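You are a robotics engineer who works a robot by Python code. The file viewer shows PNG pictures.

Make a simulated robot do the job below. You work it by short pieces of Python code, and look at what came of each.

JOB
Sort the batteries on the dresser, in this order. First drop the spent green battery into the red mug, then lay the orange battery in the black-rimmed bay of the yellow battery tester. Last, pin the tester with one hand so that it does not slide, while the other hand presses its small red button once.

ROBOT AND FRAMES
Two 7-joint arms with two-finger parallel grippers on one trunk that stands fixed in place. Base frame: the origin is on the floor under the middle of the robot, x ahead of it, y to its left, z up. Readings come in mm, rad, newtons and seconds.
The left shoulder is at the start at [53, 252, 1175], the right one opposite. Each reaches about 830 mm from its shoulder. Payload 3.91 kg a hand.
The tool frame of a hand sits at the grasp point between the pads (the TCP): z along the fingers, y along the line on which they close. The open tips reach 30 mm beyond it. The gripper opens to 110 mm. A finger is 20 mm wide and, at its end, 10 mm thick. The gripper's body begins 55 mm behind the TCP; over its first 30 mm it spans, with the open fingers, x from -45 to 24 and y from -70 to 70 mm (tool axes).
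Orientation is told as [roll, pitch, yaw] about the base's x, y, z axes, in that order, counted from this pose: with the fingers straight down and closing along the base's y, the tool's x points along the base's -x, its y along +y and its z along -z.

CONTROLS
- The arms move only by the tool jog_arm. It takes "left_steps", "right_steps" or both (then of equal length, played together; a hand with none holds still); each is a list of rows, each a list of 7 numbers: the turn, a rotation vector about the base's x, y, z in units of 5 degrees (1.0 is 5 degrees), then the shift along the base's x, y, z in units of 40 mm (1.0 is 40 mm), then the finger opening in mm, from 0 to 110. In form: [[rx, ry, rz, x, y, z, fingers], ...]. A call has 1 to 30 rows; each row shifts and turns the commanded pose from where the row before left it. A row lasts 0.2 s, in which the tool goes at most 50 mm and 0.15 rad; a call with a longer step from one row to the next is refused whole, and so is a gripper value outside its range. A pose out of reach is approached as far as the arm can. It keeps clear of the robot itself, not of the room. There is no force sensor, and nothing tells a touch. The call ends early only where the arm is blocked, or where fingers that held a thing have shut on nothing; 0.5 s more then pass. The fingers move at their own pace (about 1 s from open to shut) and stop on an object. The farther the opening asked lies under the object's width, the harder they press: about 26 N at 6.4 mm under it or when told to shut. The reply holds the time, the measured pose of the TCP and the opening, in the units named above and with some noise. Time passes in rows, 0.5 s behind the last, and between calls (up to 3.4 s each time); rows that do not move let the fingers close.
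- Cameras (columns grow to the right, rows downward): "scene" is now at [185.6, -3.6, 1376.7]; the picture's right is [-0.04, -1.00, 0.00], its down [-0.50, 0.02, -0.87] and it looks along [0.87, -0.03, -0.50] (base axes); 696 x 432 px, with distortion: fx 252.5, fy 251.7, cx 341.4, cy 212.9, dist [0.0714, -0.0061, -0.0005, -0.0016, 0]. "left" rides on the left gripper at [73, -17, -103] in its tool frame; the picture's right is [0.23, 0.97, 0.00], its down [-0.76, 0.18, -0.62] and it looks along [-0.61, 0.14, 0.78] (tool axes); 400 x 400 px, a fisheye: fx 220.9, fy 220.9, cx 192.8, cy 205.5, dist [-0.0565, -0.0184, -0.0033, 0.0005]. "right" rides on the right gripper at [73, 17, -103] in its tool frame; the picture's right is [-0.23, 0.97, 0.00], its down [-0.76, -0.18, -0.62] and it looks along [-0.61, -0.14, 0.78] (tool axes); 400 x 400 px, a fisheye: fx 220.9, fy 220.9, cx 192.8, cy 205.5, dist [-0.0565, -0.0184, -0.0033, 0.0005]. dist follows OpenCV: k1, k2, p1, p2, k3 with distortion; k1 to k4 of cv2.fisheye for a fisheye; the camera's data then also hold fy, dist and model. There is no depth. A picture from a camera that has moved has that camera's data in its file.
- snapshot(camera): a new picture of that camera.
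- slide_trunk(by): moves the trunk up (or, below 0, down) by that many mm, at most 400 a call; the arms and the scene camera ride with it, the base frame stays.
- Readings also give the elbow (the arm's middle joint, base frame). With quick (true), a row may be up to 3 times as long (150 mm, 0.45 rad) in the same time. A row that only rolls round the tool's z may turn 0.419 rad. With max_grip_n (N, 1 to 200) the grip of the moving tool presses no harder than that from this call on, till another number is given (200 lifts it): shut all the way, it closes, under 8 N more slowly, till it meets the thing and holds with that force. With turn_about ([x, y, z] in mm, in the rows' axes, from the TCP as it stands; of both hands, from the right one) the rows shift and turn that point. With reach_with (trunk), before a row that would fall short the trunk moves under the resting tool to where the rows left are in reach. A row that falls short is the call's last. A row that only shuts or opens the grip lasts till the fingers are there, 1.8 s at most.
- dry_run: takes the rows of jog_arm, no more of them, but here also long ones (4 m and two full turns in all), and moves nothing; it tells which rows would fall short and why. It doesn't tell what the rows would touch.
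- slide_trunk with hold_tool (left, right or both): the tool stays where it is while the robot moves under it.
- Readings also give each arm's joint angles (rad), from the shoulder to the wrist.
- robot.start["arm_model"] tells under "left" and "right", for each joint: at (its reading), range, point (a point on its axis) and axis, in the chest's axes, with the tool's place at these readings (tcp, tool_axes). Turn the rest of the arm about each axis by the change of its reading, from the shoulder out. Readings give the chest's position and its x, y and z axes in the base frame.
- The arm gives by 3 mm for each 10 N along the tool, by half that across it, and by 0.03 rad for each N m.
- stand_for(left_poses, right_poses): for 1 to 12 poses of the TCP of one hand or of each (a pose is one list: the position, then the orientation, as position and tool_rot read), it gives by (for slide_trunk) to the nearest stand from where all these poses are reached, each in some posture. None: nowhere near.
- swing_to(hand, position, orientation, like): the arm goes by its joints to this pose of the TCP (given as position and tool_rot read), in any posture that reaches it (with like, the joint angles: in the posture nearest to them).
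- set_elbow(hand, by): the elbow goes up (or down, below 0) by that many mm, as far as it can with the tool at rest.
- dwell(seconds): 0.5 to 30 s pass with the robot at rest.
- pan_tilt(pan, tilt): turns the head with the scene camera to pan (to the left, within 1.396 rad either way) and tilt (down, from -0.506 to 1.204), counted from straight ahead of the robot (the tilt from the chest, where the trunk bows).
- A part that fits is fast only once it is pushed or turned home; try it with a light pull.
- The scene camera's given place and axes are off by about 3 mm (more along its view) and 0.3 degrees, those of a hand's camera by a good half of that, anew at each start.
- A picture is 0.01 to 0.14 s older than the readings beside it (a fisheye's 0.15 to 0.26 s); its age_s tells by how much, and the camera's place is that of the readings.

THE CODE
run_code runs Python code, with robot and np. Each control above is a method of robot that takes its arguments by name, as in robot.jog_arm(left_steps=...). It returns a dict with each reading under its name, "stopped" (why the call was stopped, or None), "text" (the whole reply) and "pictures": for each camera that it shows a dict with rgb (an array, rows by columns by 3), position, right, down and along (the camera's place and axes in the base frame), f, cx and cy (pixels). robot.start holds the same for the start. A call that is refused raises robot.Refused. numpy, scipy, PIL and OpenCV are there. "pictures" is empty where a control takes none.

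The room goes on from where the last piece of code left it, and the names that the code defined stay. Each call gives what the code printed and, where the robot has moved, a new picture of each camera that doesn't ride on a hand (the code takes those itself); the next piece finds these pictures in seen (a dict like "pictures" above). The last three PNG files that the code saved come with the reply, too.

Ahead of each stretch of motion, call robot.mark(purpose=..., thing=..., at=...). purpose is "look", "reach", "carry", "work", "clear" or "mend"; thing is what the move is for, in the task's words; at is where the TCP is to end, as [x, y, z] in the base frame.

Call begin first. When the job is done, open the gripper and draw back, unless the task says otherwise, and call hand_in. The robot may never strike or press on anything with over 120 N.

Request:
begin()

```text
The code runs in /workdir/runs/start0.
time_s: 0.0
left_position: [365.1, 29.7, 1328.0]
left_tool_rot: [0.0, 0.0, -0.001]
left_finger_gap: 110.2
left_joint angles: [2.656, 0.243, -1.367, 1.48, 2.25, -1.941, 1.44]
left_elbow: [306.2, 303.8, 1387.8]
right_position: [357.2, -347.3, 1242.4]
right_tool_rot: [0.0, -0.001, 0.0]
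right_finger_gap: 110.1
right_joint angles: [0.258, 2.169, 0.627, 1.951, -0.852, 1.703, -2.473]
right_elbow: [106.8, -517.2, 1368.8]
trunk travel left (down, up): [-435.0, 80.0]
chest position: [34.9, 0.1, 1182.7]
chest axes: [[0.9217, -0.0004, -0.3879], [0.0004, 1.0, 0.0], [0.3879, -0.0002, 0.9217]]
head pan, tilt: [-0.04, 0.522]
at 0 s; pictures: scene
```

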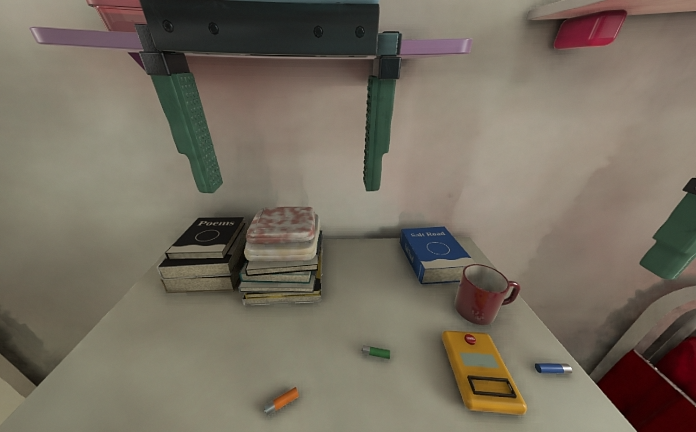

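```python
import cv2, json
from PIL import Image
print(robot.start.keys())
print(robot.start['arm_model'])
def save(img,name,s=1,crop=None):
    a=img
    if crop: a=a[crop[1]:crop[3],crop[0]:crop[2]]
    if s!=1: a=cv2.resize(a,None,fx=s,fy=s,interpolation=cv2.INTER_CUBIC)
    Image.fromarray(a).save(name)
pics={}
for c in ['scene','left','right']:
    r=robot.snapshot(camera=c)
    p=r['pictures'][c]; pics[c]=p
    print(c,{k:v for k,v in p.items() if k!='rgb'})
    save(p['rgb'],c+'.png',2)
print(r['text'])
```

```text
dict_keys(['stopped', 'text', 'time_s', 'left_position', 'left_tool_rot', 'left_finger_gap', 'left_joint angles', 'left_elbow', 'right_position', 'right_tool_rot', 'right_finger_gap', 'right_joint angles', 'right_elbow', 'trunk travel left (down, up)', 'chest position', 'chest axes', 'head pan, tilt', 'pictures', 'arm_model'])
{'left': {'at': [2.65657, 0.24295, -1.36642, 1.47969, 2.24921, -1.94046, 1.43937], 'range': [[-1.15192, 2.96706], [-0.40143, 2.56563], [-2.56563, 2.56563], [0.03491, 2.51327], [-2.86234, 2.86234], [-2.00713, 2.00713], [-3.00197, 3.00197]], 'point': [[20.0, 182.0, 0.0], [20.0, 252.0, 0.0], [65.2, 276.0, 85.7], [168.5, 303.6, 294.9], [179.4, 222.5, 357.0], [173.5, 29.3, 436.4], [194.9, 29.3, 385.7]], 'axis': [[0.0, -1.0, 0.0], [-0.8847, 0.0, 0.4662], [-0.4525, -0.2406, -0.8587], [0.889, -0.197, -0.4133], [0.0282, 0.9246, -0.3799], [-0.9137, -0.1302, -0.3849], [-0.3882, -0.0002, 0.9216]], 'slides': [False, False, False, False, False, False, False], 'tcp': [247.3, 29.3, 261.3], 'tool_axes': [[-0.9216, 0.0008, -0.3882], [0.0007, 1.0, 0.0005], [0.3882, 0.0002, -0.9216]]}, 'right': {'at': [0.25761, 2.1691, 0.62657, 1.9518, -0.85102, 1.70327, -2.47348], 'range': [[-1.15192, 2.96706], [-0.40143, 2.56563], [-2.56563, 2.56563], [0.03491, 2.51327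], [-2.86234, 2.86234], [-2.00713, 2.00713], [-3.00197, 3.00197]], 'point': [[20.0, -182.0, 0.0], [20.0, -252.0, 0.0], [5.7, -334.5, 54.4], [-7.9, -517.1, 201.5], [60.9, -476.1, 265.9], [200.0, -347.9, 354.5], [221.4, -347.9, 303.8]], 'axis': [[0.0, -1.0, 0.0], [-0.967, 0.0, -0.2548], [-0.1435, -0.8263, 0.5446], [-0.7375, 0.4562, 0.4979], [0.6659, 0.6138, 0.424], [-0.5705, 0.7852, -0.2406], [0.3886, -0.0001, -0.9214]], 'slides': [False, False, False, False, False, False, False], 'tcp': [273.8, -347.9, 179.4], 'tool_axes': [[-0.9214, 0.0003, -0.3886], [0.0003, 1.0, 0.0001], [0.3886, -0.0001, -0.9214]]}}
scene {'position': array([ 185.6,   -3.6, 1376.7]), 'right': array([-0.0397, -0.9992,  0.    ]), 'down': array([-0.4988,  0.0198, -0.8665]), 'along': array([ 0.8658, -0.0344, -0.4992]), 'f': 252.5, 'cx': 341.4, 'cy': 212.9, 'fy': 251.7, 'dist': array([ 0.0714, -0.0061, -0.0005, -0.0016,  0.    ]), 'model': 'radial', 'age_s': 0.045}
left {'position': array([ 291.9,   12.9, 1431. ]), 'right': array([-0.2267,  0.9739, -0.    ]), 'down': array([0.7615, 0.1773, 0.6234]), 'along': array([ 0.6071,  0.1413, -0.7819]), 'f': 220.9, 'cx': 192.8, 'cy': 205.5, 'fy': 220.9, 'dist': array([-0.0565, -0.0184, -0.0033,  0.0005]), 'model': 'fisheye', 'age_s': 0.229}
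right {'position': array([ 284.4, -330.4, 1344.4]), 'right': array([ 2.283e-01,  9.736e-01, -2.000e-04]), 'down': array([ 0.7617, -0.1784,  0.6227]), 'along': array([ 0.6062, -0.1424, -0.7824]), 'f': 220.9, 'cx': 192.8, 'cy': 205.5, 'fy': 220.9, 'dist': array([-0.0565, -0.0184, -0.0033,  0.0005]), 'model': 'fisheye', 'age_s': 0.189}
taken
at 0 s; pictures: scene.png, left.png, right.png
```

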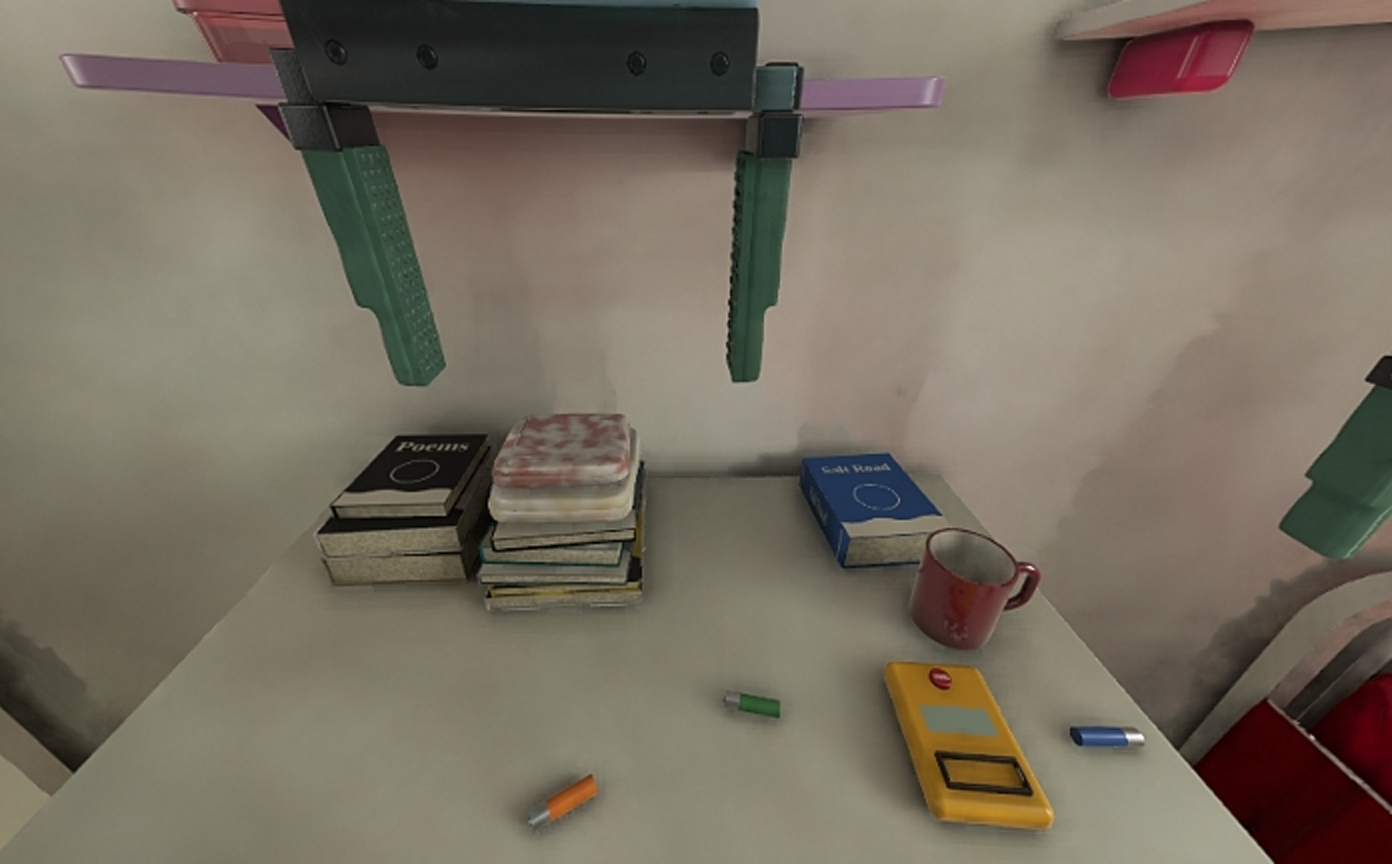

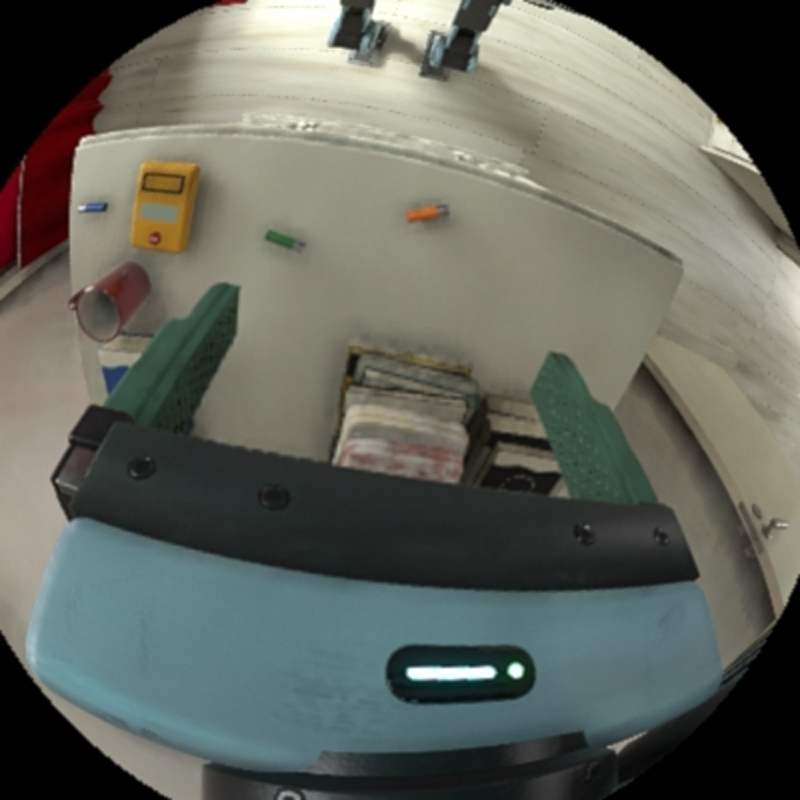

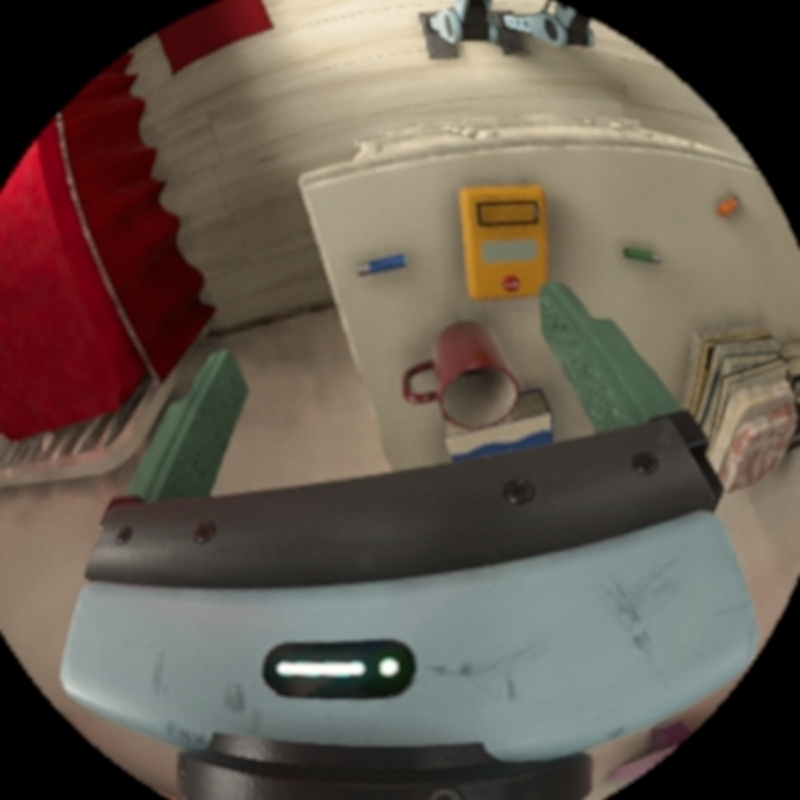

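```python
def ray(p,u,v):
    K=np.array([[p['f'],0,p['cx']],[0,p.get('fy',p['f']),p['cy']],[0,0,1.]])
    pt=np.array([[[u,v]]],float)
    if p['model']=='fisheye': n=cv2.fisheye.undistortPoints(pt,K,np.array(p['dist'],float))[0,0]
    else: n=cv2.undistortPoints(pt,K,np.array(p['dist'],float))[0,0]
    d=n[0]*p['right']+n[1]*p['down']+p['along']
    return np.array(p['position'],float),d/np.linalg.norm(d)
def proj(p,X):
    X=np.atleast_2d(np.array(X,float))-p['position']
    c=np.stack([X@p['right'],X@p['down'],X@p['along']],1)
    K=np.array([[p['f'],0,p['cx']],[0,p.get('fy',p['f']),p['cy']],[0,0,1.]])
    if p['model']=='fisheye': o=cv2.fisheye.projectPoints(c[:,None],np.zeros(3),np.zeros(3),K,np.array(p['dist'],float))[0]
    else: o=cv2.projectPoints(c[:,None],np.zeros(3),np.zeros(3),K,np.array(p['dist'],float))[0]
    return o[:,0]
def onz(p,u,v,z):
    o,d=ray(p,u,v); return o+d*(z-o[2])/d[2]
def tri(obs):
    A=np.zeros((3,3));b=np.zeros(3);R=[]
    for p,u,v in obs:
        o,d=ray(p,u,v);M=np.eye(3)-np.outer(d,d);A+=M;b+=M@o;R.append((o,M))
    X=np.linalg.solve(A,b)
    return X.round(1),[round(float(np.linalg.norm(M@(X-o))),1) for o,M in R]
def zoom(p,crop,s,name,step=10,pts=None):
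    a=p['rgb'][crop[1]:crop[3],crop[0]:crop[2]]
    a=cv2.resize(a,None,fx=s,fy=s,interpolation=cv2.INTER_CUBIC).copy()
    for u in range((crop[0]//step+1)*step,crop[2],step):
        x=int((u-crop[0]+.5)*s); cv2.line(a,(x,0),(x,8),(0,255,255),1); cv2.putText(a,str(u),(x-12,20),0,0.4,(0,255,255),1)
    for v in range((crop[1]//step+1)*step,crop[3],step):
        y=int((v-crop[1]+.5)*s); cv2.line(a,(0,y),(8,y),(0,255,255),1); cv2.putText(a,str(v),(10,y+4),0,0.4,(0,255,255),1)
    if pts is not None:
        for u,v in pts:
            cv2.circle(a,(int((u-crop[0]+.5)*s),int((v-crop[1]+.5)*s)),2,(255,0,255),-1)
    Image.fromarray(a).save(name)
zoom(pics['scene'],(350,250,590,430),5,'a.png',20)
zoom(pics['left'],(30,65,240,185),6,'b.png',20)
zoom(pics['right'],(170,75,390,230),6,'c.png',20)
```

```text
at 0 s; pictures: a.png, b.png, c.png
```

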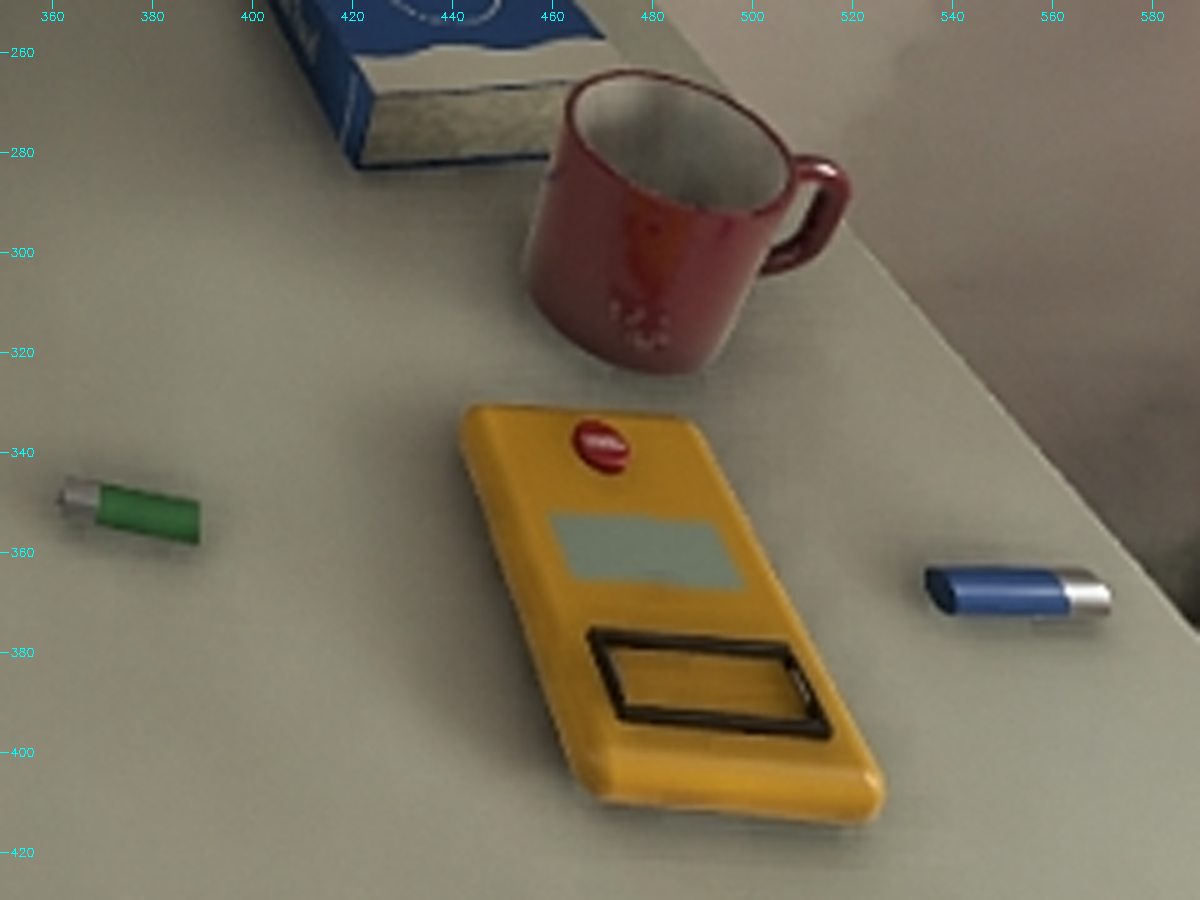

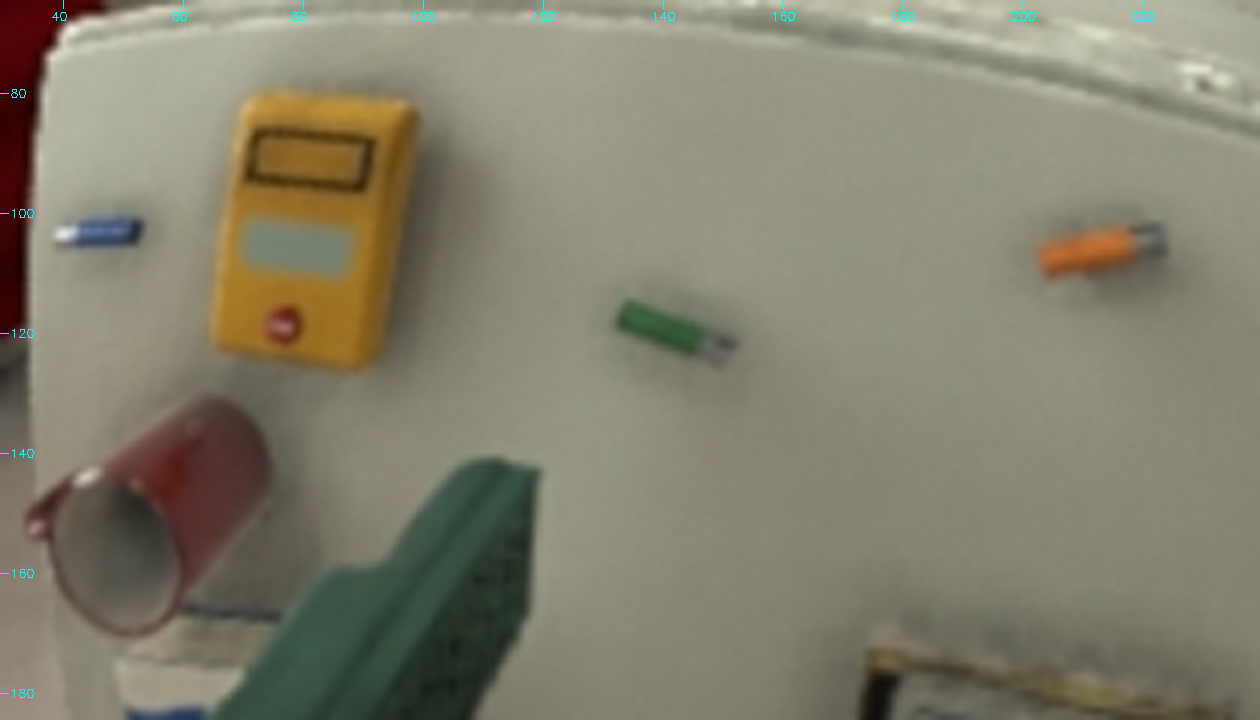

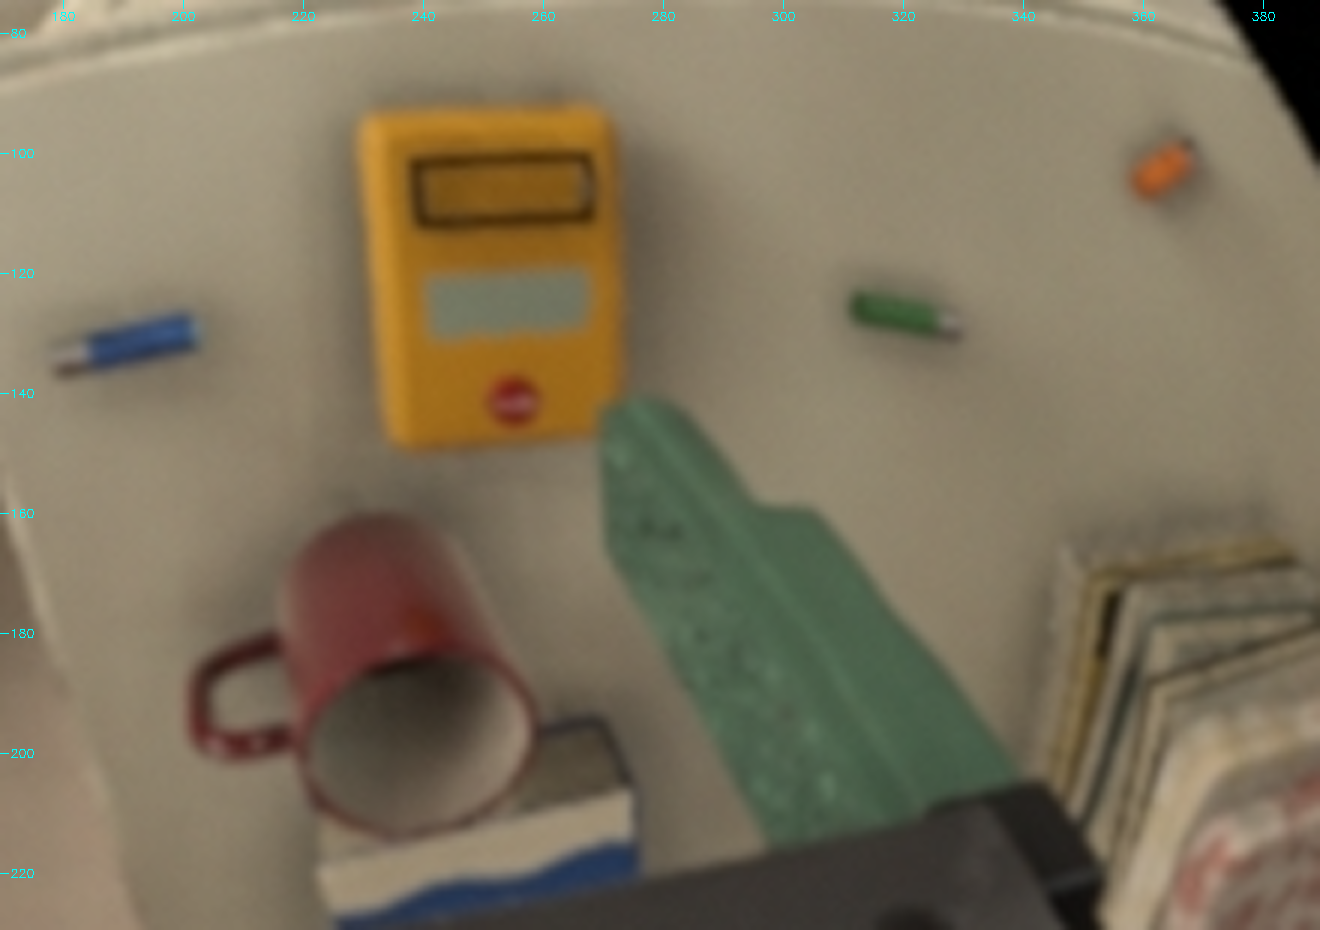

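```python
S,L,Rr=pics['scene'],pics['left'],pics['right']
s=lambda x,y:(S,350+x/5-.5,250+y/5-.5)
l=lambda x,y:(L,30+x/6-.5,65+y/6-.5)
r_=lambda x,y:(Rr,170+x/6-.5,75+y/6-.5)
print('button',tri([s(602,442),l(283,326),r_(514,402)]))
print('green end',tri([s(200,523),l(620,313),r_(852,305)]))
print('green cap',tri([s(62,497),l(733,351),r_(962,326)]))
print('green bnd',tri([s(99,504),l(700,340),r_(937,320)]))
print('blue bnd',tri([s(1063,592),l(77,234),r_(90,352)]))
print('bay FL',tri([s(592,632),l(364,189),r_(590,217)]))
print('bay FR',tri([s(790,648),l(248,179),r_(421,224)]))
print('bay NR',tri([s(828,730),l(256,132),r_(415,160)]))
print('bay NL',tri([s(622,713),l(372,141),r_(590,156)]))
print('disp FL',tri([s(549,512),l(348,282),r_(590,329)]))
print('disp FR',tri([s(712,522),l(240,269),r_(430,341)]))
print('disp NR',tri([s(745,590),l(247,219),r_(424,274)]))
print('disp NL',tri([s(573,578),l(357,228),r_(590,267)]))
print('mug rim c',tri([s(680,141),l(117,555),r_(417,742)]))
print('book corner',tri([s(358,168),r_(603,720)]))
print('orange end',tri([(S,297.5,391.5),l(1041,261),r_(1140,187)]))
print('orange cap',tri([(S,265,410),l(1166,237),r_(1190,150)]))
zoom(S,(250,370,320,430),12,'a.png',10)
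```

```text
button (array([ 466.1, -244.9,  946.4]), [3.3, 2.0, 2.5])
green end (array([ 454.5, -100. ,  921.7]), [3.6, 2.3, 2.6])
green cap (array([462.2, -50.4, 928.2]), [3.2, 2.8, 1.4])
green bnd (array([459.1, -63.8, 928.9]), [2.8, 2.1, 1.6])
blue bnd (array([ 426.8, -380. ,  929.1]), [1.8, 1.4, 1.9])
bay FL (array([ 404.5, -211. ,  945.3]), [3.4, 2.4, 2.2])
bay FR (array([ 399.1, -267.5,  948. ]), [3.0, 2.3, 2.4])
bay NR (array([ 378. , -265.7,  947.2]), [2.7, 1.9, 2.4])
bay NL (array([ 383.1, -208.9,  946.2]), [2.5, 1.8, 1.7])
disp FL (array([ 444.5, -215.4,  943.6]), [2.7, 2.4, 2.1])
disp FR (array([ 441. , -270.2,  942.9]), [2.2, 1.5, 2.3])
disp NR (array([ 418.3, -268.3,  942.7]), [3.0, 1.4, 3.0])
disp NL (array([ 421.7, -213. ,  944.4]), [3.1, 2.5, 1.7])
mug rim c (array([ 549.5, -300.4, 1009.5]), [3.3, 2.4, 2.3])
book corner (array([ 623.4, -213.3,  922.5]), [1.9, 1.9])
orange end (array([401.1,  59. , 925.8]), [3.6, 3.3, 1.5])
orange cap (array([381.3, 104.6, 919.9]), [4.1, 3.9, 1.7])
at 0 s; pictures: a.png
```

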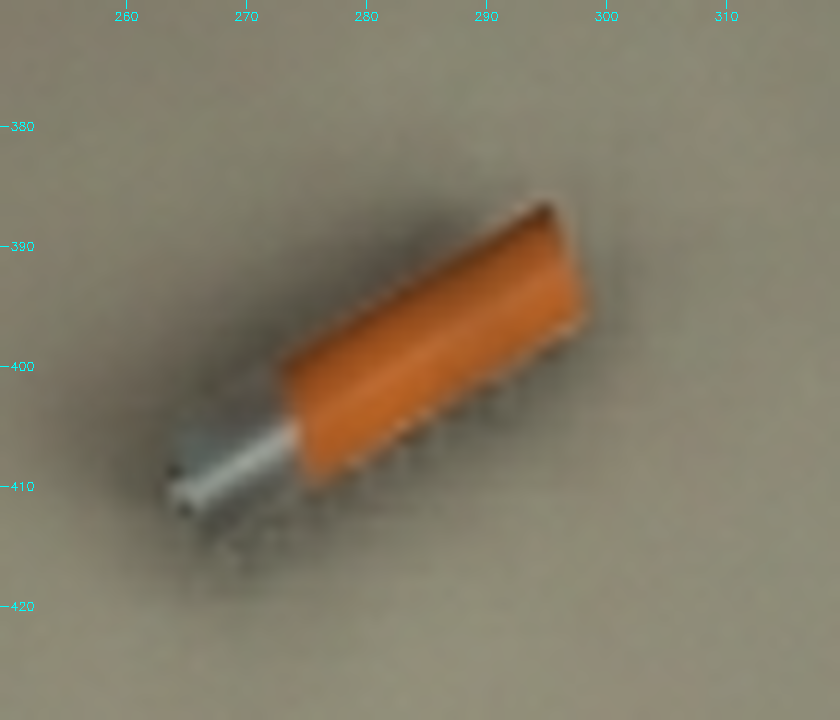

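```python
from scipy.spatial.transform import Rotation as Rot, Slerp
R0=np.diag([-1.,1,-1])
def Rtool(rpy): return Rot.from_euler('xyz',rpy).as_matrix()@R0
def rpy_of(R): return Rot.from_matrix(R@R0.T).as_euler('xyz')
def Ryaw(deg): return Rtool([0,0,np.radians(deg)])
cmd={h:[np.array(robot.start[h+'_position'],float),Rtool([0,0,0]),110.] for h in ['left','right']}
def onerow(p0,R0_,p1,R1,g):
    rv=Rot.from_matrix(R1@R0_.T).as_rotvec()
    return list(np.degrees(rv)/5)+list((np.array(p1)-p0)/40)+[float(g)]
for nm,pts in dict(green=[s(200,523),s(62,497)],orange=[(S,296.8,391.2),(S,264.6,410.6)],greenL=[l(620,313),l(733,351)],orangeL=[l(1041,261),l(1166,237)]).items():
    a,b=[onz(*q,926) for q in pts]; d=b-a
    print(nm,a.round(1),b.round(1),((a+b)/2).round(1),np.linalg.norm(d).round(1),np.degrees(np.arctan2(-d[0],d[1])).round(1))
print('front edge',onz(Rr,152,93,919),onz(Rr,300,74,919),onz(L,200,76,919))
print('stack',onz(S,243,305,919),onz(S,322,303,919))
for yaw in [81,-99]:
    p=np.array([458,-75,1030.]);R=Ryaw(yaw)
    rows=[onerow(*cmd['right'][:2],p,R,50),onerow(p,R,[458,-75,951],R,50),onerow(np.array([458,-75,951.]),R,[470,-100,1070],R,50),onerow(np.array([470,-100,1070.]),R,[549,-300,1050],R,50)]
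    print(yaw,robot.dry_run(right_steps=rows)['text'])
for yaw in [-64,116]:
    p=np.array([391,82,1030.]);R=Ryaw(yaw);R2=Ryaw(yaw-31)
    rows=[onerow(*cmd['left'][:2],p,R,50),onerow(p,R,[391,82,951],R,50),onerow(np.array([391,82,951.]),R,p,R,50),onerow(p,R,[391,-150,980],R2,50)]
    print(yaw,robot.dry_run(left_steps=rows)['text'])
```

```text
green [ 455.8 -100.8  926. ] [466.8 -52.5 926. ] [461.3 -76.6 926. ] 49.6 -12.8
orange [404.4  57.9 926. ] [382.1 102.3 926. ] [393.2  80.1 926. ] 49.7 26.7
greenL [452.3 -96.7 926. ] [461.5 -48.2 926. ] [456.9 -72.5 926. ] 49.4 -10.7
orangeL [399.6  62.  926. ] [377.4 106.  926. ] [388.5  84.  926. ] 49.3 26.9
front edge [ 327.94070109 -421.05514938  919.        ] [ 331.75619408 -118.30863418  919.        ] [324.63088507  37.05048203 919.        ]
stack [582.16256121 196.41001212 919.        ] [578.18145284  23.91369289 919.        ]
81 right hand would fall short: row 1, 2, 3, 4 (row 1: joint 2, 7 at its end (1 is at the shoulder); short by 56.0 mm and 0.209 rad; another posture of the arm reaches the last pose; with reach_with the robot looks for a place from which the rows are in reach)
-99 right hand would fall short: row 1, 2, 3 (row 1: joint 2 at its end (1 is at the shoulder); short by 57.0 mm and 0.262 rad; another posture of the arm reaches the last pose; with reach_with the robot looks for a place from which the rows are in reach)
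-64 every row is in reach
116 left hand would fall short: row 2, 3, 4 (row 2: joint 3, 7 at its end (1 is at the shoulder); short by 51.0 mm and 0.0 rad; another posture of the arm reaches the last pose; with reach_with the robot looks for a place from which the rows are in reach)
at 0 s; pictures: scene
```

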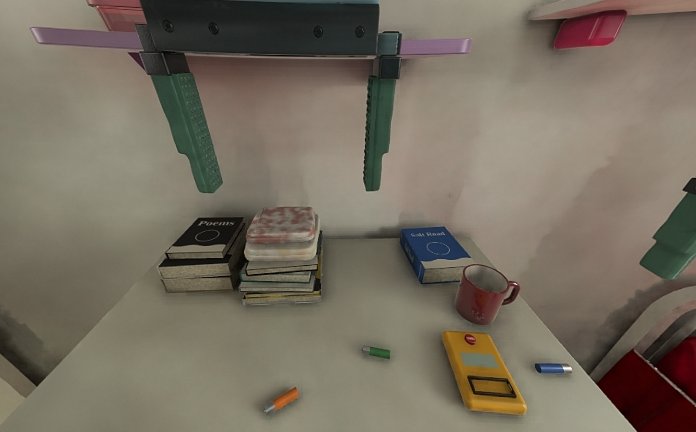

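```python
from scipy.optimize import least_squares
AM=robot.start['arm_model']
st=robot.start
def fk(h,q,st_=None,full=False):
    st_=st_ or st
    m=AM[h];C=np.array(st_['chest axes']).T;c=np.array(st_['chest position'])
    Rm=np.eye(3);t=np.zeros(3);P=[]
    for i in range(7):
        a=np.array(m['axis'][i]);a=a/np.linalg.norm(a);p=np.array(m['point'][i])
        P.append(C@(Rm@p+t)+c)
        Ri=Rot.from_rotvec(a*(q[i]-m['at'][i])).as_matrix()
        t=Rm@(p-Ri@p)+t;Rm=Rm@Ri
    pos=C@(Rm@np.array(m['tcp'])+t)+c;R=C@Rm@np.array(m['tool_axes']).T
    return (pos,R,np.array(P)) if full else (pos,R)
def ik(h,p,R,q0,w=0.01):
    rg=np.array(AM[h]['range']);q0=np.clip(q0,rg[:,0]+.031,rg[:,1]-.031)
    def f(q):
        a,b=fk(h,q);return np.r_[(a-p)/100,Rot.from_matrix(b@R.T).as_rotvec(),w*(q-q0)]
    o=least_squares(f,q0,bounds=(rg[:,0]+.03,rg[:,1]-.03),max_nfev=60)
    return o.x,np.linalg.norm(o.fun[:6])
for h in ['left','right']: print(fk(h,st[h+'_joint angles'],full=True))
rng=np.random.default_rng(0)
rg=np.array(AM['right']['range']);qn=np.array(st['right_joint angles'])
for yaw in [78,-102]:
    sols=[]
    for k in range(40):
        q,e=ik('right',np.array([458,-75,1030.]),Ryaw(yaw),qn if k==0 else rng.uniform(rg[:,0],rg[:,1]))
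        if e<.005: sols.append(q)
    sols.sort(key=lambda q:np.linalg.norm(q-qn))
    print(yaw)
    for q in sols: print(q.round(2),np.linalg.norm(q-qn).round(2),fk('right',q,full=True)[2][3].round(),np.minimum(q-rg[:,0],rg[:,1]-q).min().round(2))
```

```text
(array([ 364.19269456,   29.39301009, 1327.24984805]), array([[-1.00002107e+00,  7.24665926e-04, -1.13351443e-03],
       [ 7.30289862e-04,  9.99999373e-01,  1.27684830e-03],
       [ 1.13420872e-03,  1.23582460e-03, -1.00002015e+00]]), array([[  53.4068    ,  182.092     , 1174.942     ],
       [  53.4348    ,  252.092     , 1174.942     ],
       [ 128.38236208,  276.06161049, 1236.35514377],
       [ 304.85111527,  303.58662044, 1388.99067822],
       [ 339.00198703,  222.44345815, 1441.92868917],
       [ 364.36782018,   29.18841801, 1517.26637951],
       [ 364.34593611,   29.24765438, 1462.23513363]]))
(array([ 356.98573907, -348.09835149, 1242.21733307]), array([[-9.99987718e-01,  1.69567771e-03,  2.68504406e-03],
       [ 1.72646672e-03,  9.99998631e-01, -1.45973902e-04],
       [-2.68530428e-03, -9.49169961e-05, -9.99988995e-01]]), array([[  53.2612    , -181.908     , 1174.942     ],
       [  53.2332    , -251.908     , 1174.942     ],
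       [  61.09877513, -334.41877404, 1230.62436595],
       [ 105.486939  , -517.0514056 , 1371.49076438],
       [ 193.87586788, -476.14161407, 1404.28025857],
       [ 356.52004847, -348.08968678, 1432.23347829],
       [ 356.68375593, -348.0922319 , 1377.20244154]]))
78
[ 1.7   0.36 -1.11  1.81  1.4  -1.98 -0.02] 5.75 [ 366. -345. 1103.] 0.03
[ 1.7   0.36 -1.11  1.81  1.4  -1.98 -0.02] 5.75 [ 366. -345. 1103.] 0.03
[ 1.7   0.36 -1.11  1.81  1.4  -1.98 -0.02] 5.75 [ 366. -345. 1103.] 0.03
[ 1.7   0.36 -1.11  1.81  1.4  -1.98 -0.01] 5.75 [ 366. -345. 1103.] 0.03
[ 1.7   0.36 -1.11  1.81  1.4  -1.98 -0.01] 5.75 [ 366. -345. 1103.] 0.03
[ 1.95  0.44 -1.41  1.81  1.59 -1.72  0.01] 5.82 [ 367. -366. 1174.] 0.29
[ 2.82  0.05 -2.54  1.8  -0.58  0.82  2.66] 6.95 [ 290. -251. 1410.] 0.03
[ 2.82  0.05 -2.54  1.81 -0.58  0.82  2.66] 6.95 [ 290. -251. 1410.] 0.03
-102
[ 1.7   0.36 -1.11  1.81 -1.74  1.98 -0.01] 3.91 [ 366. -346. 1103.] 0.03
[ 1.99  0.44 -1.46  1.81 -1.52  1.68  0.  ] 4.12 [ 366. -368. 1185.] 0.33
[ 2.    0.44 -1.47  1.81 -1.52  1.67  0.  ] 4.12 [ 366. -368. 1187.] 0.33
[ 2.13  0.45 -1.63  1.81 -1.43  1.54 -0.01] 4.25 [ 363. -369. 1224.] 0.46
[ 2.36  0.4  -1.91  1.81 -1.25  1.32 -0.06] 4.49 [ 350. -356. 1287.] 0.61
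[ 2.44  0.37 -2.02  1.81 -1.18  1.24 -0.09] 4.58 [ 344. -348. 1310.] 0.52
[ 2.48  0.35 -2.07  1.81 -1.14  1.2  -0.11] 4.63 [ 340. -342. 1321.] 0.48
[ 2.62  0.27 -2.24  1.81 -0.99  1.05 -0.2 ] 4.8 [ 325. -318. 1357.] 0.33
[ 2.79  0.1  -2.48  1.81 -0.67  0.86 -0.41] 5.04 [ 298. -266. 1402.] 0.08
[ 2.82  0.05 -2.54  1.81 -0.58  0.82 -0.48] 5.09 [ 290. -251. 1410.] 0.03
[ 2.58  0.3  -2.19  1.81  2.1  -1.1   2.97] 7.94 [ 330. -326. 1346.] 0.03
[ 2.58  0.3  -2.19  1.8   2.1  -1.1   2.97] 7.94 [ 330. -326. 1346.] 0.03
[ 2.58  0.3  -2.19  1.81  2.1  -1.1   2.97] 7.94 [ 330. -326. 1346.] 0.03
[ 2.82  0.05 -2.53  1.81  2.55 -0.83  2.66] 8.09 [ 291. -252. 1410.] 0.03
at 0 s; pictures: none, as the robot has not moved
```

```python
pre=np.array([458,-75,1015.])
for q0 in ([1.8,0.4,-1.2,1.81,-1.66,1.88,0],[1.99,0.44,-1.46,1.81,-1.52,1.68,0.],[2.13,0.45,-1.63,1.81,-1.43,1.54,0]):
    qg,e=ik('right',pre,Ryaw(-101.5),np.array(q0))
    print(qg.round(2),e)
    for t in np.linspace(0,1,9):
        p,R,P=fk('right',qn+(qg-qn)*t,full=True)
        print('  ',p.round(),R[:,2].round(2),'wrist',P[5].round(),'elbow',P[3].round())
def Rlean(yaw,lean_dir,lean):
    # body leans toward azimuth lean_dir by lean degrees
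    a=np.radians(lean_dir);ax=np.array([-np.sin(a),np.cos(a),0])
    return Rot.from_rotvec(ax*np.radians(lean)).as_matrix()@Ryaw(yaw)
qg,e=ik('right',pre,Ryaw(-101.5),np.array([1.99,0.44,-1.46,1.81,-1.52,1.68,0.]))
q=qg
for p,R in [([458,-75,951],Ryaw(-101.5)),([549,-300,1070],Ryaw(-105)),([549,-300,1010],Ryaw(-105)),([450,-400,1060],Rlean(-105,-105,35)),([425,-285,970],Rlean(-105,-105,35))]:
    q,e=ik('right',np.array(p,float),R,q);print(p,q.round(2),round(e,4),fk('right',q,full=True)[2][[3,5]].round())
p=np.array([391,82,1030.]);R=Ryaw(-63);R2=Ryaw(-95)
rows=[onerow(*cmd['left'][:2],p,R,50),onerow(p,R,[391,82,951],R,50),onerow(np.array([391,82,951.]),R,p,R,50),onerow(p,R,[391,-238,975],R2,50),onerow(np.array([391,-238,975.]),R2,[466,-235,975],Rlean(-95,85,20),0)]
print(robot.dry_run(left_steps=rows)['text'])
```

```text
[ 1.77  0.41 -1.23  1.81 -1.7   1.86 -0.01] 4.422046011353466e-06
   [ 357. -348. 1242.] [ 0. -0. -1.] wrist [ 357. -348. 1432.] elbow [ 105. -517. 1371.]
   [ 353. -417. 1211.] [ 0.04  0.12 -0.99] wrist [ 345. -440. 1399.] elbow [  74. -557. 1310.]
   [ 357. -451. 1157.] [ 0.05  0.25 -0.97] wrist [ 347. -498. 1341.] elbow [  69. -580. 1237.]
   [ 374. -444. 1097.] [ 0.02  0.36 -0.93] wrist [ 370. -512. 1275.] elbow [  90. -584. 1166.]
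   [ 402. -400. 1047.] [-0.04  0.43 -0.9 ] wrist [ 410. -481. 1218.] elbow [ 135. -569. 1108.]
   [ 433. -328. 1015.] [-0.11  0.43 -0.9 ] wrist [ 454. -409. 1186.] elbow [ 196. -536. 1072.]
   [ 455. -240. 1004.] [-0.16  0.35 -0.92] wrist [ 484. -307. 1179.] elbow [ 263. -487. 1064.]
   [ 462. -152. 1007.] [-0.13  0.2  -0.97] wrist [ 487. -190. 1191.] elbow [ 322. -427. 1081.]
   [ 458.  -75. 1015.] [-0.  0. -1.] wrist [ 458.  -75. 1205.] elbow [ 366. -357. 1121.]
[ 1.97  0.45 -1.48  1.81 -1.55  1.66 -0.  ] 3.900126051269669e-06
   [ 357. -348. 1242.] [ 0. -0. -1.] wrist [ 357. -348. 1432.] elbow [ 105. -517. 1371.]
   [ 354. -415. 1211.] [ 0.05  0.14 -0.99] wrist [ 344. -442. 1399.] elbow [  71. -557. 1311.]
   [ 360. -445. 1159.] [ 0.07  0.29 -0.95] wrist [ 346. -500. 1340.] elbow [  65. -580. 1239.]
   [ 381. -432. 1101.] [ 0.05  0.42 -0.91] wrist [ 371. -512. 1274.] elbow [  89. -584. 1171.]
   [ 412. -381. 1055.] [-0.01  0.49 -0.87] wrist [ 414. -475. 1220.] elbow [ 138. -570. 1118.]
   [ 441. -303. 1028.] [-0.09  0.5  -0.86] wrist [ 458. -397. 1193.] elbow [ 203. -539. 1091.]
   [ 458. -214. 1019.] [-0.15  0.41 -0.9 ] wrist [ 486. -292. 1190.] elbow [ 271. -492. 1094.]
   [ 461. -134. 1016.] [-0.13  0.23 -0.96] wrist [ 485. -178. 1200.] elbow [ 329. -434. 1125.]
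   [ 458.  -75. 1015.] [-0.  0. -1.] wrist [ 458.  -75. 1205.] elbow [ 366. -368. 1177.]
[ 2.11  0.45 -1.65  1.81 -1.45  1.52 -0.01] 2.8086004709308743e-06
   [ 357. -348. 1242.] [ 0. -0. -1.] wrist [ 357. -348. 1432.] elbow [ 105. -517. 1371.]
   [ 354. -414. 1211.] [ 0.06  0.16 -0.98] wrist [ 343. -445. 1398.] elbow [  69. -557. 1311.]
   [ 362. -440. 1159.] [ 0.09  0.33 -0.94] wrist [ 345. -502. 1338.] elbow [  63. -580. 1239.]
   [ 386. -422. 1103.] [ 0.07  0.46 -0.88] wrist [ 373. -511. 1270.] elbow [  90. -584. 1171.]
   [ 418. -364. 1060.] [ 0.    0.55 -0.84] wrist [ 418. -468. 1219.] elbow [ 143. -569. 1122.]
   [ 446. -281. 1037.] [-0.09  0.55 -0.83] wrist [ 462. -385. 1196.] elbow [ 211. -538. 1102.]
   [ 458. -193. 1028.] [-0.15  0.45 -0.88] wrist [ 487. -278. 1196.] elbow [ 279. -491. 1114.]
   [ 458. -119. 1022.] [-0.13  0.26 -0.96] wrist [ 483. -168. 1204.] elbow [ 333. -433. 1155.]
   [ 458.  -75. 1015.] [-0.  0. -1.] wrist [ 458.  -75. 1205.] elbow [ 364. -369. 1216.]
[458, -75, 951] [ 1.87  0.45 -1.55  1.81 -1.66  1.57 -0.01] 0.0 [[ 365. -369. 1144.]
 [ 458.  -75. 1141.]]
[549, -300, 1070] [ 2.05  0.82 -1.43  1.52 -1.53  1.77 -0.6 ] 0.0001 [[ 302. -474. 1198.]
 [ 549. -300. 1260.]]
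[549, -300, 1010] [ 1.95  0.83 -1.47  1.55 -1.58  1.66 -0.59] 0.0 [[ 299. -479. 1173.]
 [ 549. -300. 1200.]]
[450, -400, 1060] [ 1.91  1.44 -1.38  1.78 -1.05  1.35 -0.99] 0.0001 [[ 125. -578. 1176.]
 [ 422. -505. 1216.]]
[425, -285, 970] [ 1.76  1.36 -1.5   2.09 -1.29  0.99 -0.71] 0.0001 [[ 149. -572. 1157.]
 [ 397. -390. 1126.]]
left hand would fall short: row 4, 5 (row 4: the arm would meet the robot's body; short by 64.0 mm and 0.122 rad; no clear posture reaches the last pose from here; it does with the tool turned by [-0.017, -0.244, 0.087] rad about the base axes; with reach_with the robot looks for a place from which the rows are in reach)
at 0 s; pictures: scene
```

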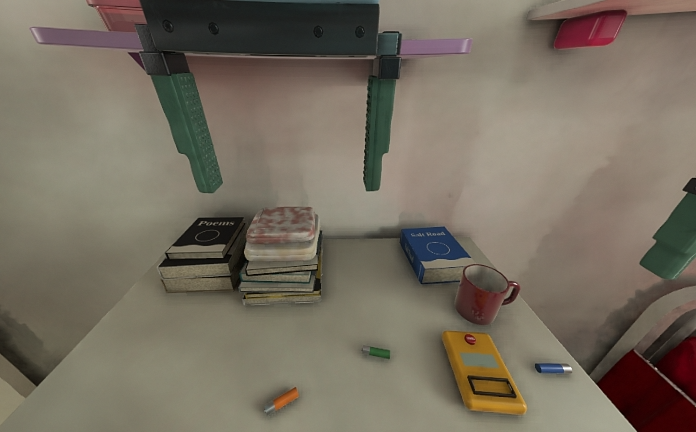

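```python
def pose(p,R): return list(map(float,p))+list(map(float,rpy_of(R)))
rr=[onerow(*cmd['right'][:2],[400,-520,1200],Ryaw(0),110)]+[[0,0,0,0,0,0,110]]*4
print(robot.dry_run(left_steps=rows,right_steps=rr)['text'])
print(robot.stand_for(left_poses=[pose([391,-238,975],Ryaw(-95)),pose([391,82,951],Ryaw(-63))])['text'])
print(robot.stand_for(right_poses=[pose([391,-238,975],Ryaw(-95)),pose([391,82,951],Ryaw(-63)),pose([458,-75,951],Ryaw(-101))])['text'])
print(robot.stand_for(left_poses=[pose([466,-235,975],Rlean(-95,85,20))])['text'])
q=qg
for p,R in [([391,82,951],Ryaw(-63)),([391,-238,975],Ryaw(-95))]:
    q,e=ik('right',np.array(p,float),R,q);print(p,q.round(2),round(e,4),fk('right',q,full=True)[2][[3,5]].round())
q=np.array(st['left_joint angles'])
for p,R in [([380,60,1150],Ryaw(-30)),([391,82,951],Ryaw(-63)),([391,-238,975],Ryaw(-95)),([466,-235,975],Rlean(-95,85,20))]:
    q,e=ik('left',np.array(p,float),R,q);print(p,q.round(2),round(e,4),fk('left',q,full=True)[2][[3,5]].round())
```

```text
left hand would fall short: row 4, 5 (row 4: the arm would meet the robot's body; short by 64.0 mm and 0.122 rad; no clear posture reaches the last pose from here; it does with the tool turned by [-0.017, -0.244, 0.087] rad about the base axes; with reach_with the robot looks for a place from which the rows are in reach)
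by: None
by: 0.0
by: None
[391, 82, 951] [ 1.88  0.01 -1.59  1.66 -1.66  1.56 -0.39] 0.0001 [[ 385. -227. 1146.]
 [ 391.   82. 1141.]]
[391, -238, 975] [ 1.91  1.   -1.54  2.22 -1.6   1.58 -0.26] 0.0001 [[ 257. -516. 1164.]
 [ 391. -238. 1165.]]
[380, 60, 1150] [ 2.32  0.43 -1.45  1.93  1.97 -1.7   1.03] 0.0001 [[ 348.  363. 1288.]
 [ 380.   60. 1340.]]
[391, 82, 951] [ 2.01  0.5  -1.72  2.07  1.54 -1.44  0.47] 0.0001 [[ 359.  386. 1183.]
 [ 391.   82. 1141.]]
[391, -238, 975] [ 1.93 -0.37 -1.57  1.18  1.52 -1.43 -0.1 ] 0.1621 [[ 352.  103. 1164.]
 [ 387. -204. 1163.]]
[466, -235, 975] [ 1.87 -0.33 -1.49  0.97  1.55 -1.29 -0.39] 0.0001 [[ 357.  116. 1146.]
 [ 472. -170. 1154.]]
at 0 s; pictures: scene
```

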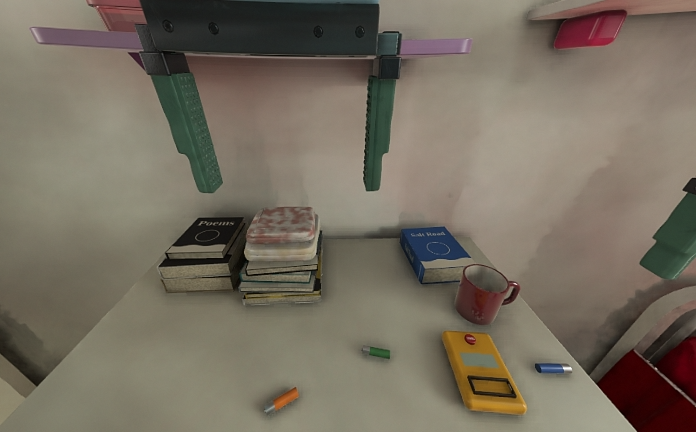

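```python
for tip in ([412,-207,943],[460,-216,943],[466,-245,946]):
  for ld,lean in [(85,30),(85,40),(85,50),(70,35),(70,45),(100,45)]:
    R=Rlean(ld-180,ld,lean);p=np.array(tip)-30*R[:,2]+10*R[:,0]
    mid=np.array([440,0,1100.])
    rows=[onerow(*cmd['left'][:2],mid,R,0),onerow(mid,R,p,R,0)]
    q,e=ik('left',p,R,np.array([1.87,-0.2,-1.49,0.97,1.55,-1.0,-0.39]))
    print(tip,ld,lean,q.round(2),robot.dry_run(left_steps=rows)['text'][:110])
```

```text
[412, -207, 943] 85 30 [ 1.85 -0.01 -1.57  1.53  1.52 -1.05 -0.14] every row is in reach
[412, -207, 943] 85 40 [ 1.75  0.07 -1.54  1.6   1.47 -0.91 -0.18] every row is in reach
[412, -207, 943] 85 50 [ 1.64  0.15 -1.49  1.64  1.45 -0.77 -0.26] every row is in reach
[412, -207, 943] 70 35 [ 1.76 -0.01 -1.49  1.41  1.68 -1.09 -0.58] every row is in reach
[412, -207, 943] 70 45 [ 1.66  0.05 -1.43  1.44  1.71 -1.   -0.69] every row is in reach
[412, -207, 943] 100 45 [ 1.6   0.11 -1.45  1.77  1.04 -0.95  0.26] every row is in reach
[460, -216, 943] 85 30 [ 1.83 -0.07 -1.54  1.3   1.59 -1.08 -0.33] every row is in reach
[460, -216, 943] 85 40 [ 1.75  0.01 -1.49  1.38  1.58 -0.94 -0.38] every row is in reach
[460, -216, 943] 85 50 [ 1.64  0.08 -1.44  1.43  1.59 -0.81 -0.48] every row is in reach
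[460, -216, 943] 70 35 [ 1.76 -0.1  -1.44  1.15  1.72 -1.16 -0.77] every row is in reach
[460, -216, 943] 70 45 [ 1.66 -0.04 -1.36  1.18  1.77 -1.09 -0.87] every row is in reach
[460, -216, 943] 100 45 [ 1.68  0.08 -1.48  1.57  1.2  -0.85  0.11] every row is in reach
[466, -245, 946] 85 30 [ 1.83 -0.18 -1.52  1.15  1.6  -1.09 -0.38] every row is in reach
[466, -245, 946] 85 40 [ 1.75 -0.08 -1.48  1.25  1.59 -0.95 -0.42] every row is in reach
[466, -245, 946] 85 50 [ 1.65 -0.02 -1.43  1.31  1.61 -0.82 -0.51] every row is in reach
[466, -245, 946] 70 35 [ 1.76 -0.21 -1.42  0.99  1.73 -1.18 -0.82] every row is in reach
[466, -245, 946] 70 45 [ 1.67 -0.15 -1.34  1.03  1.77 -1.11 -0.91] every row is in reach
[466, -245, 946] 100 45 [ 1.7  -0.01 -1.5   1.46  1.24 -0.83  0.08] every row is in reach
at 0 s; pictures: scene
```

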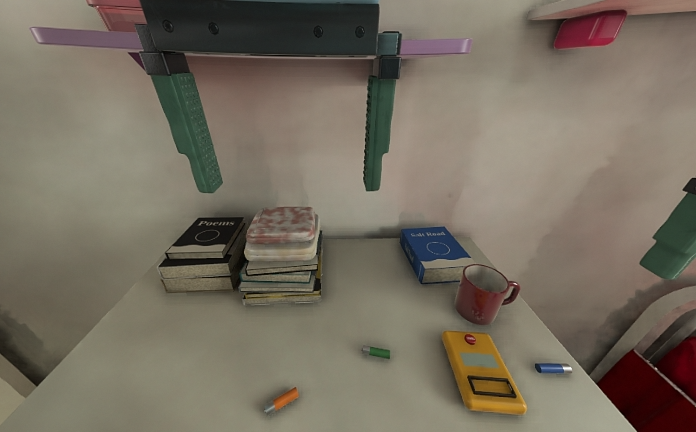

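```python
pre=np.array([458,-75,1060.])
qg,e=ik('right',pre,Ryaw(-101.5),np.array([2.13,0.45,-1.55,1.81,-1.45,1.62,0.]))
def handpts(g):
    P=[]
    for sg in (-1,1):
        for z in np.linspace(-55,30,12):
            for x in (-10,10):
                for y in (g/2,g/2+(10 if z>5 else 18)): P.append([x,sg*y,z])
    for x in np.linspace(-45,24,6):
        for y in np.linspace(-70,70,11):
            for z in (-55,-70,-85,-110): P.append([x,y,z])
    return np.array(P)
def mugdist(W): 
    dr=np.maximum(np.hypot(W[:,0]-549,W[:,1]+300)-42,0);dz=np.maximum(W[:,2]-1011,0);return np.hypot(dr,dz).min()
md=min(mugdist(handpts(110)@fk('right',qn+(qg-qn)*t)[1].T+fk('right',qn+(qg-qn)*t)[0]) for t in np.linspace(0,1,41))
print(qg.round(2),md)
assert md>20
robot.mark(purpose='reach',thing='green battery',at=[458,-75,951])
st=robot.swing_to(hand='right',position=list(pre),orientation=[0,0,np.radians(-101.5)],like=list(qg))
print(st['text'])
cmd['right'][:2]=[pre.copy(),Ryaw(-101.5)]
R1=robot.snapshot(camera='right')['pictures']['right']
zoom(R1,(0,0,400,400),3,'a.png',20)
```

```text
[ 2.13  0.44 -1.54  1.79 -1.41  1.64 -0.02] 21.180040025852684
Traceback (most recent call last):
  File "code9", line 20, in <module>
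    st=robot.swing_to(hand='right',position=list(pre),orientation=[0,0,np.radians(-101.5)],like=list(qg))
Refused: it found no way there; nothing moved
at 0 s; pictures: scene
```

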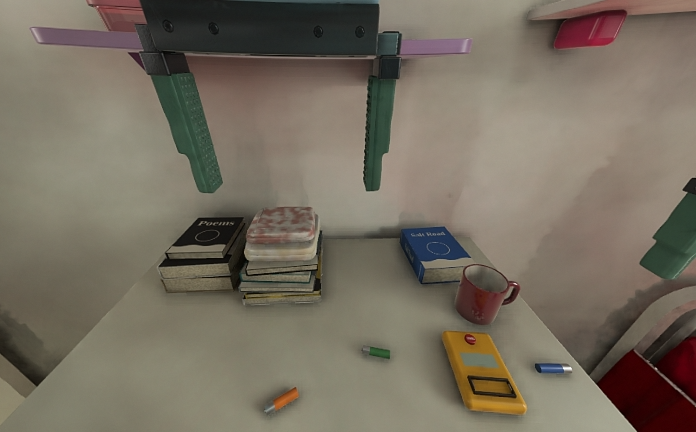

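```python
def swinfo(p,yaw,q0):
    p=np.array(p,float);q,e=ik('right',p,Ryaw(yaw),np.array(q0));p0=fk('right',qn)[0]
    ts=np.linspace(0,1,41);F=[fk('right',qn+(q-qn)*t) for t in ts]
    P=np.array([f[0] for f in F]);d=p-p0
    u=np.clip((P-p0)@d/(d@d),0,1)
    print(p,yaw,q.round(2),'e',round(e,4),'seg',np.linalg.norm(P-p0-u[:,None]*d,axis=1).max().round(),'par',np.linalg.norm(P-p0-ts[:,None]*d,axis=1).max().round(),'zmin',P[:,2].min().round(),'ymin',P[:,1].min().round(),'mug',round(min(mugdist(handpts(110)@f[1].T+f[0]) for f in F)))
    return q
for p in ([458,-75,1060],[450,-110,1060],[445,-140,1070],[435,-180,1090],[420,-220,1110]):
    for q0 in ([2.13,0.45,-1.55,1.81,-1.45,1.62,0.],[1.9,0.45,-1.25,1.81,-1.65,1.85,0.]):
        swinfo(p,-101.5,q0)
```

```text
[ 458.  -75. 1060.] -101.5 [ 2.13  0.44 -1.54  1.79 -1.41  1.64 -0.02] e 0.0 seg 154.0 par 188.0 zmin 1059.0 ymin -441.0 mug 21
[ 458.  -75. 1060.] -101.5 [ 1.89  0.4  -1.25  1.79 -1.58  1.87  0.  ] e 0.0 seg 172.0 par 207.0 zmin 1042.0 ymin -449.0 mug 3
[ 450. -110. 1060.] -101.5 [ 2.13  0.55 -1.54  1.87 -1.41  1.64 -0.04] e 0.0 seg 147.0 par 176.0 zmin 1060.0 ymin -439.0 mug 26
[ 450. -110. 1060.] -101.5 [ 1.88  0.51 -1.23  1.87 -1.56  1.88 -0.02] e 0.0 seg 164.0 par 192.0 zmin 1046.0 ymin -446.0 mug 13
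[ 445. -140. 1070.] -101.5 [ 2.14  0.64 -1.52  1.92 -1.39  1.66 -0.07] e 0.0 seg 142.0 par 166.0 zmin 1068.0 ymin -438.0 mug 34
[ 445. -140. 1070.] -101.5 [ 1.88  0.59 -1.2   1.92 -1.53  1.9  -0.05] e 0.0 seg 156.0 par 181.0 zmin 1056.0 ymin -445.0 mug 20
[ 435. -180. 1090.] -101.5 [ 2.18  0.75 -1.5   1.98 -1.34  1.71 -0.13] e 0.0 seg 133.0 par 155.0 zmin 1084.0 ymin -437.0 mug 48
[ 435. -180. 1090.] -101.5 [ 1.9   0.7  -1.16  1.98 -1.47  1.93 -0.09] e 0.0 seg 145.0 par 167.0 zmin 1075.0 ymin -442.0 mug 38
[ 420. -220. 1110.] -101.5 [ 2.21  0.87 -1.47  2.03 -1.3   1.76 -0.18] e 0.0 seg 126.0 par 143.0 zmin 1101.0 ymin -436.0 mug 67
[ 420. -220. 1110.] -101.5 [ 1.93  0.82 -1.11  2.03 -1.4   1.96 -0.13] e 0.0 seg 134.0 par 151.0 zmin 1095.0 ymin -440.0 mug 61
at 0 s; pictures: none, as the robot has not moved
```

```python
robot.mark(purpose='reach',thing='green battery',at=[458,-75,951])
for pre in ([445,-140,1065],[435,-180,1090],[420,-220,1110]):
    pre=np.array(pre,float)
    qg=swinfo(pre,-101.5,[2.13,0.45,-1.55,1.81,-1.45,1.62,0.])
    try:
        st=robot.swing_to(hand='right',position=[float(x) for x in pre],orientation=[0,0,float(np.radians(-101.5))],like=[float(x) for x in qg])
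    except robot.Refused as ex:
        print('refused',ex);continue
    print(st['text'])
    cmd['right'][:2]=[pre.copy(),Ryaw(-101.5)]
    R1=robot.snapshot(camera='right')['pictures']['right']
    zoom(R1,(0,0,400,400),3,'a.png',20)
    break
```

```text
[ 445. -140. 1065.] -101.5 [ 2.14  0.64 -1.53  1.93 -1.39  1.66 -0.07] e 0.0 seg 143.0 par 166.0 zmin 1064.0 ymin -438.0 mug 31
time_s: 4.9
left_position: [365.1, 29.7, 1328.0]
left_tool_rot: [0.0, 0.0, -0.001]
left_finger_gap: 110.2
left_joint angles: [2.656, 0.243, -1.367, 1.478, 2.25, -1.941, 1.438]
left_elbow: [306.2, 303.8, 1387.8]
right_position: [444.5, -140.1, 1065.5]
right_tool_rot: [0.0, -0.003, -1.768]
right_finger_gap: 110.1
right_joint angles: [2.112, 0.637, -1.497, 1.925, -1.405, 1.682, -0.07]
right_elbow: [334.4, -426.6, 1215.3]
trunk travel left (down, up): [-435.0, 80.0]
chest position: [35.0, 0.1, 1182.6]
chest axes: [[0.9216, 0.0, -0.3882], [0.0, 1.0, 0.0], [0.3882, 0.0, 0.9216]]
head pan, tilt: [-0.04, 0.522]
at 5 s; pictures: scene, a.png
```

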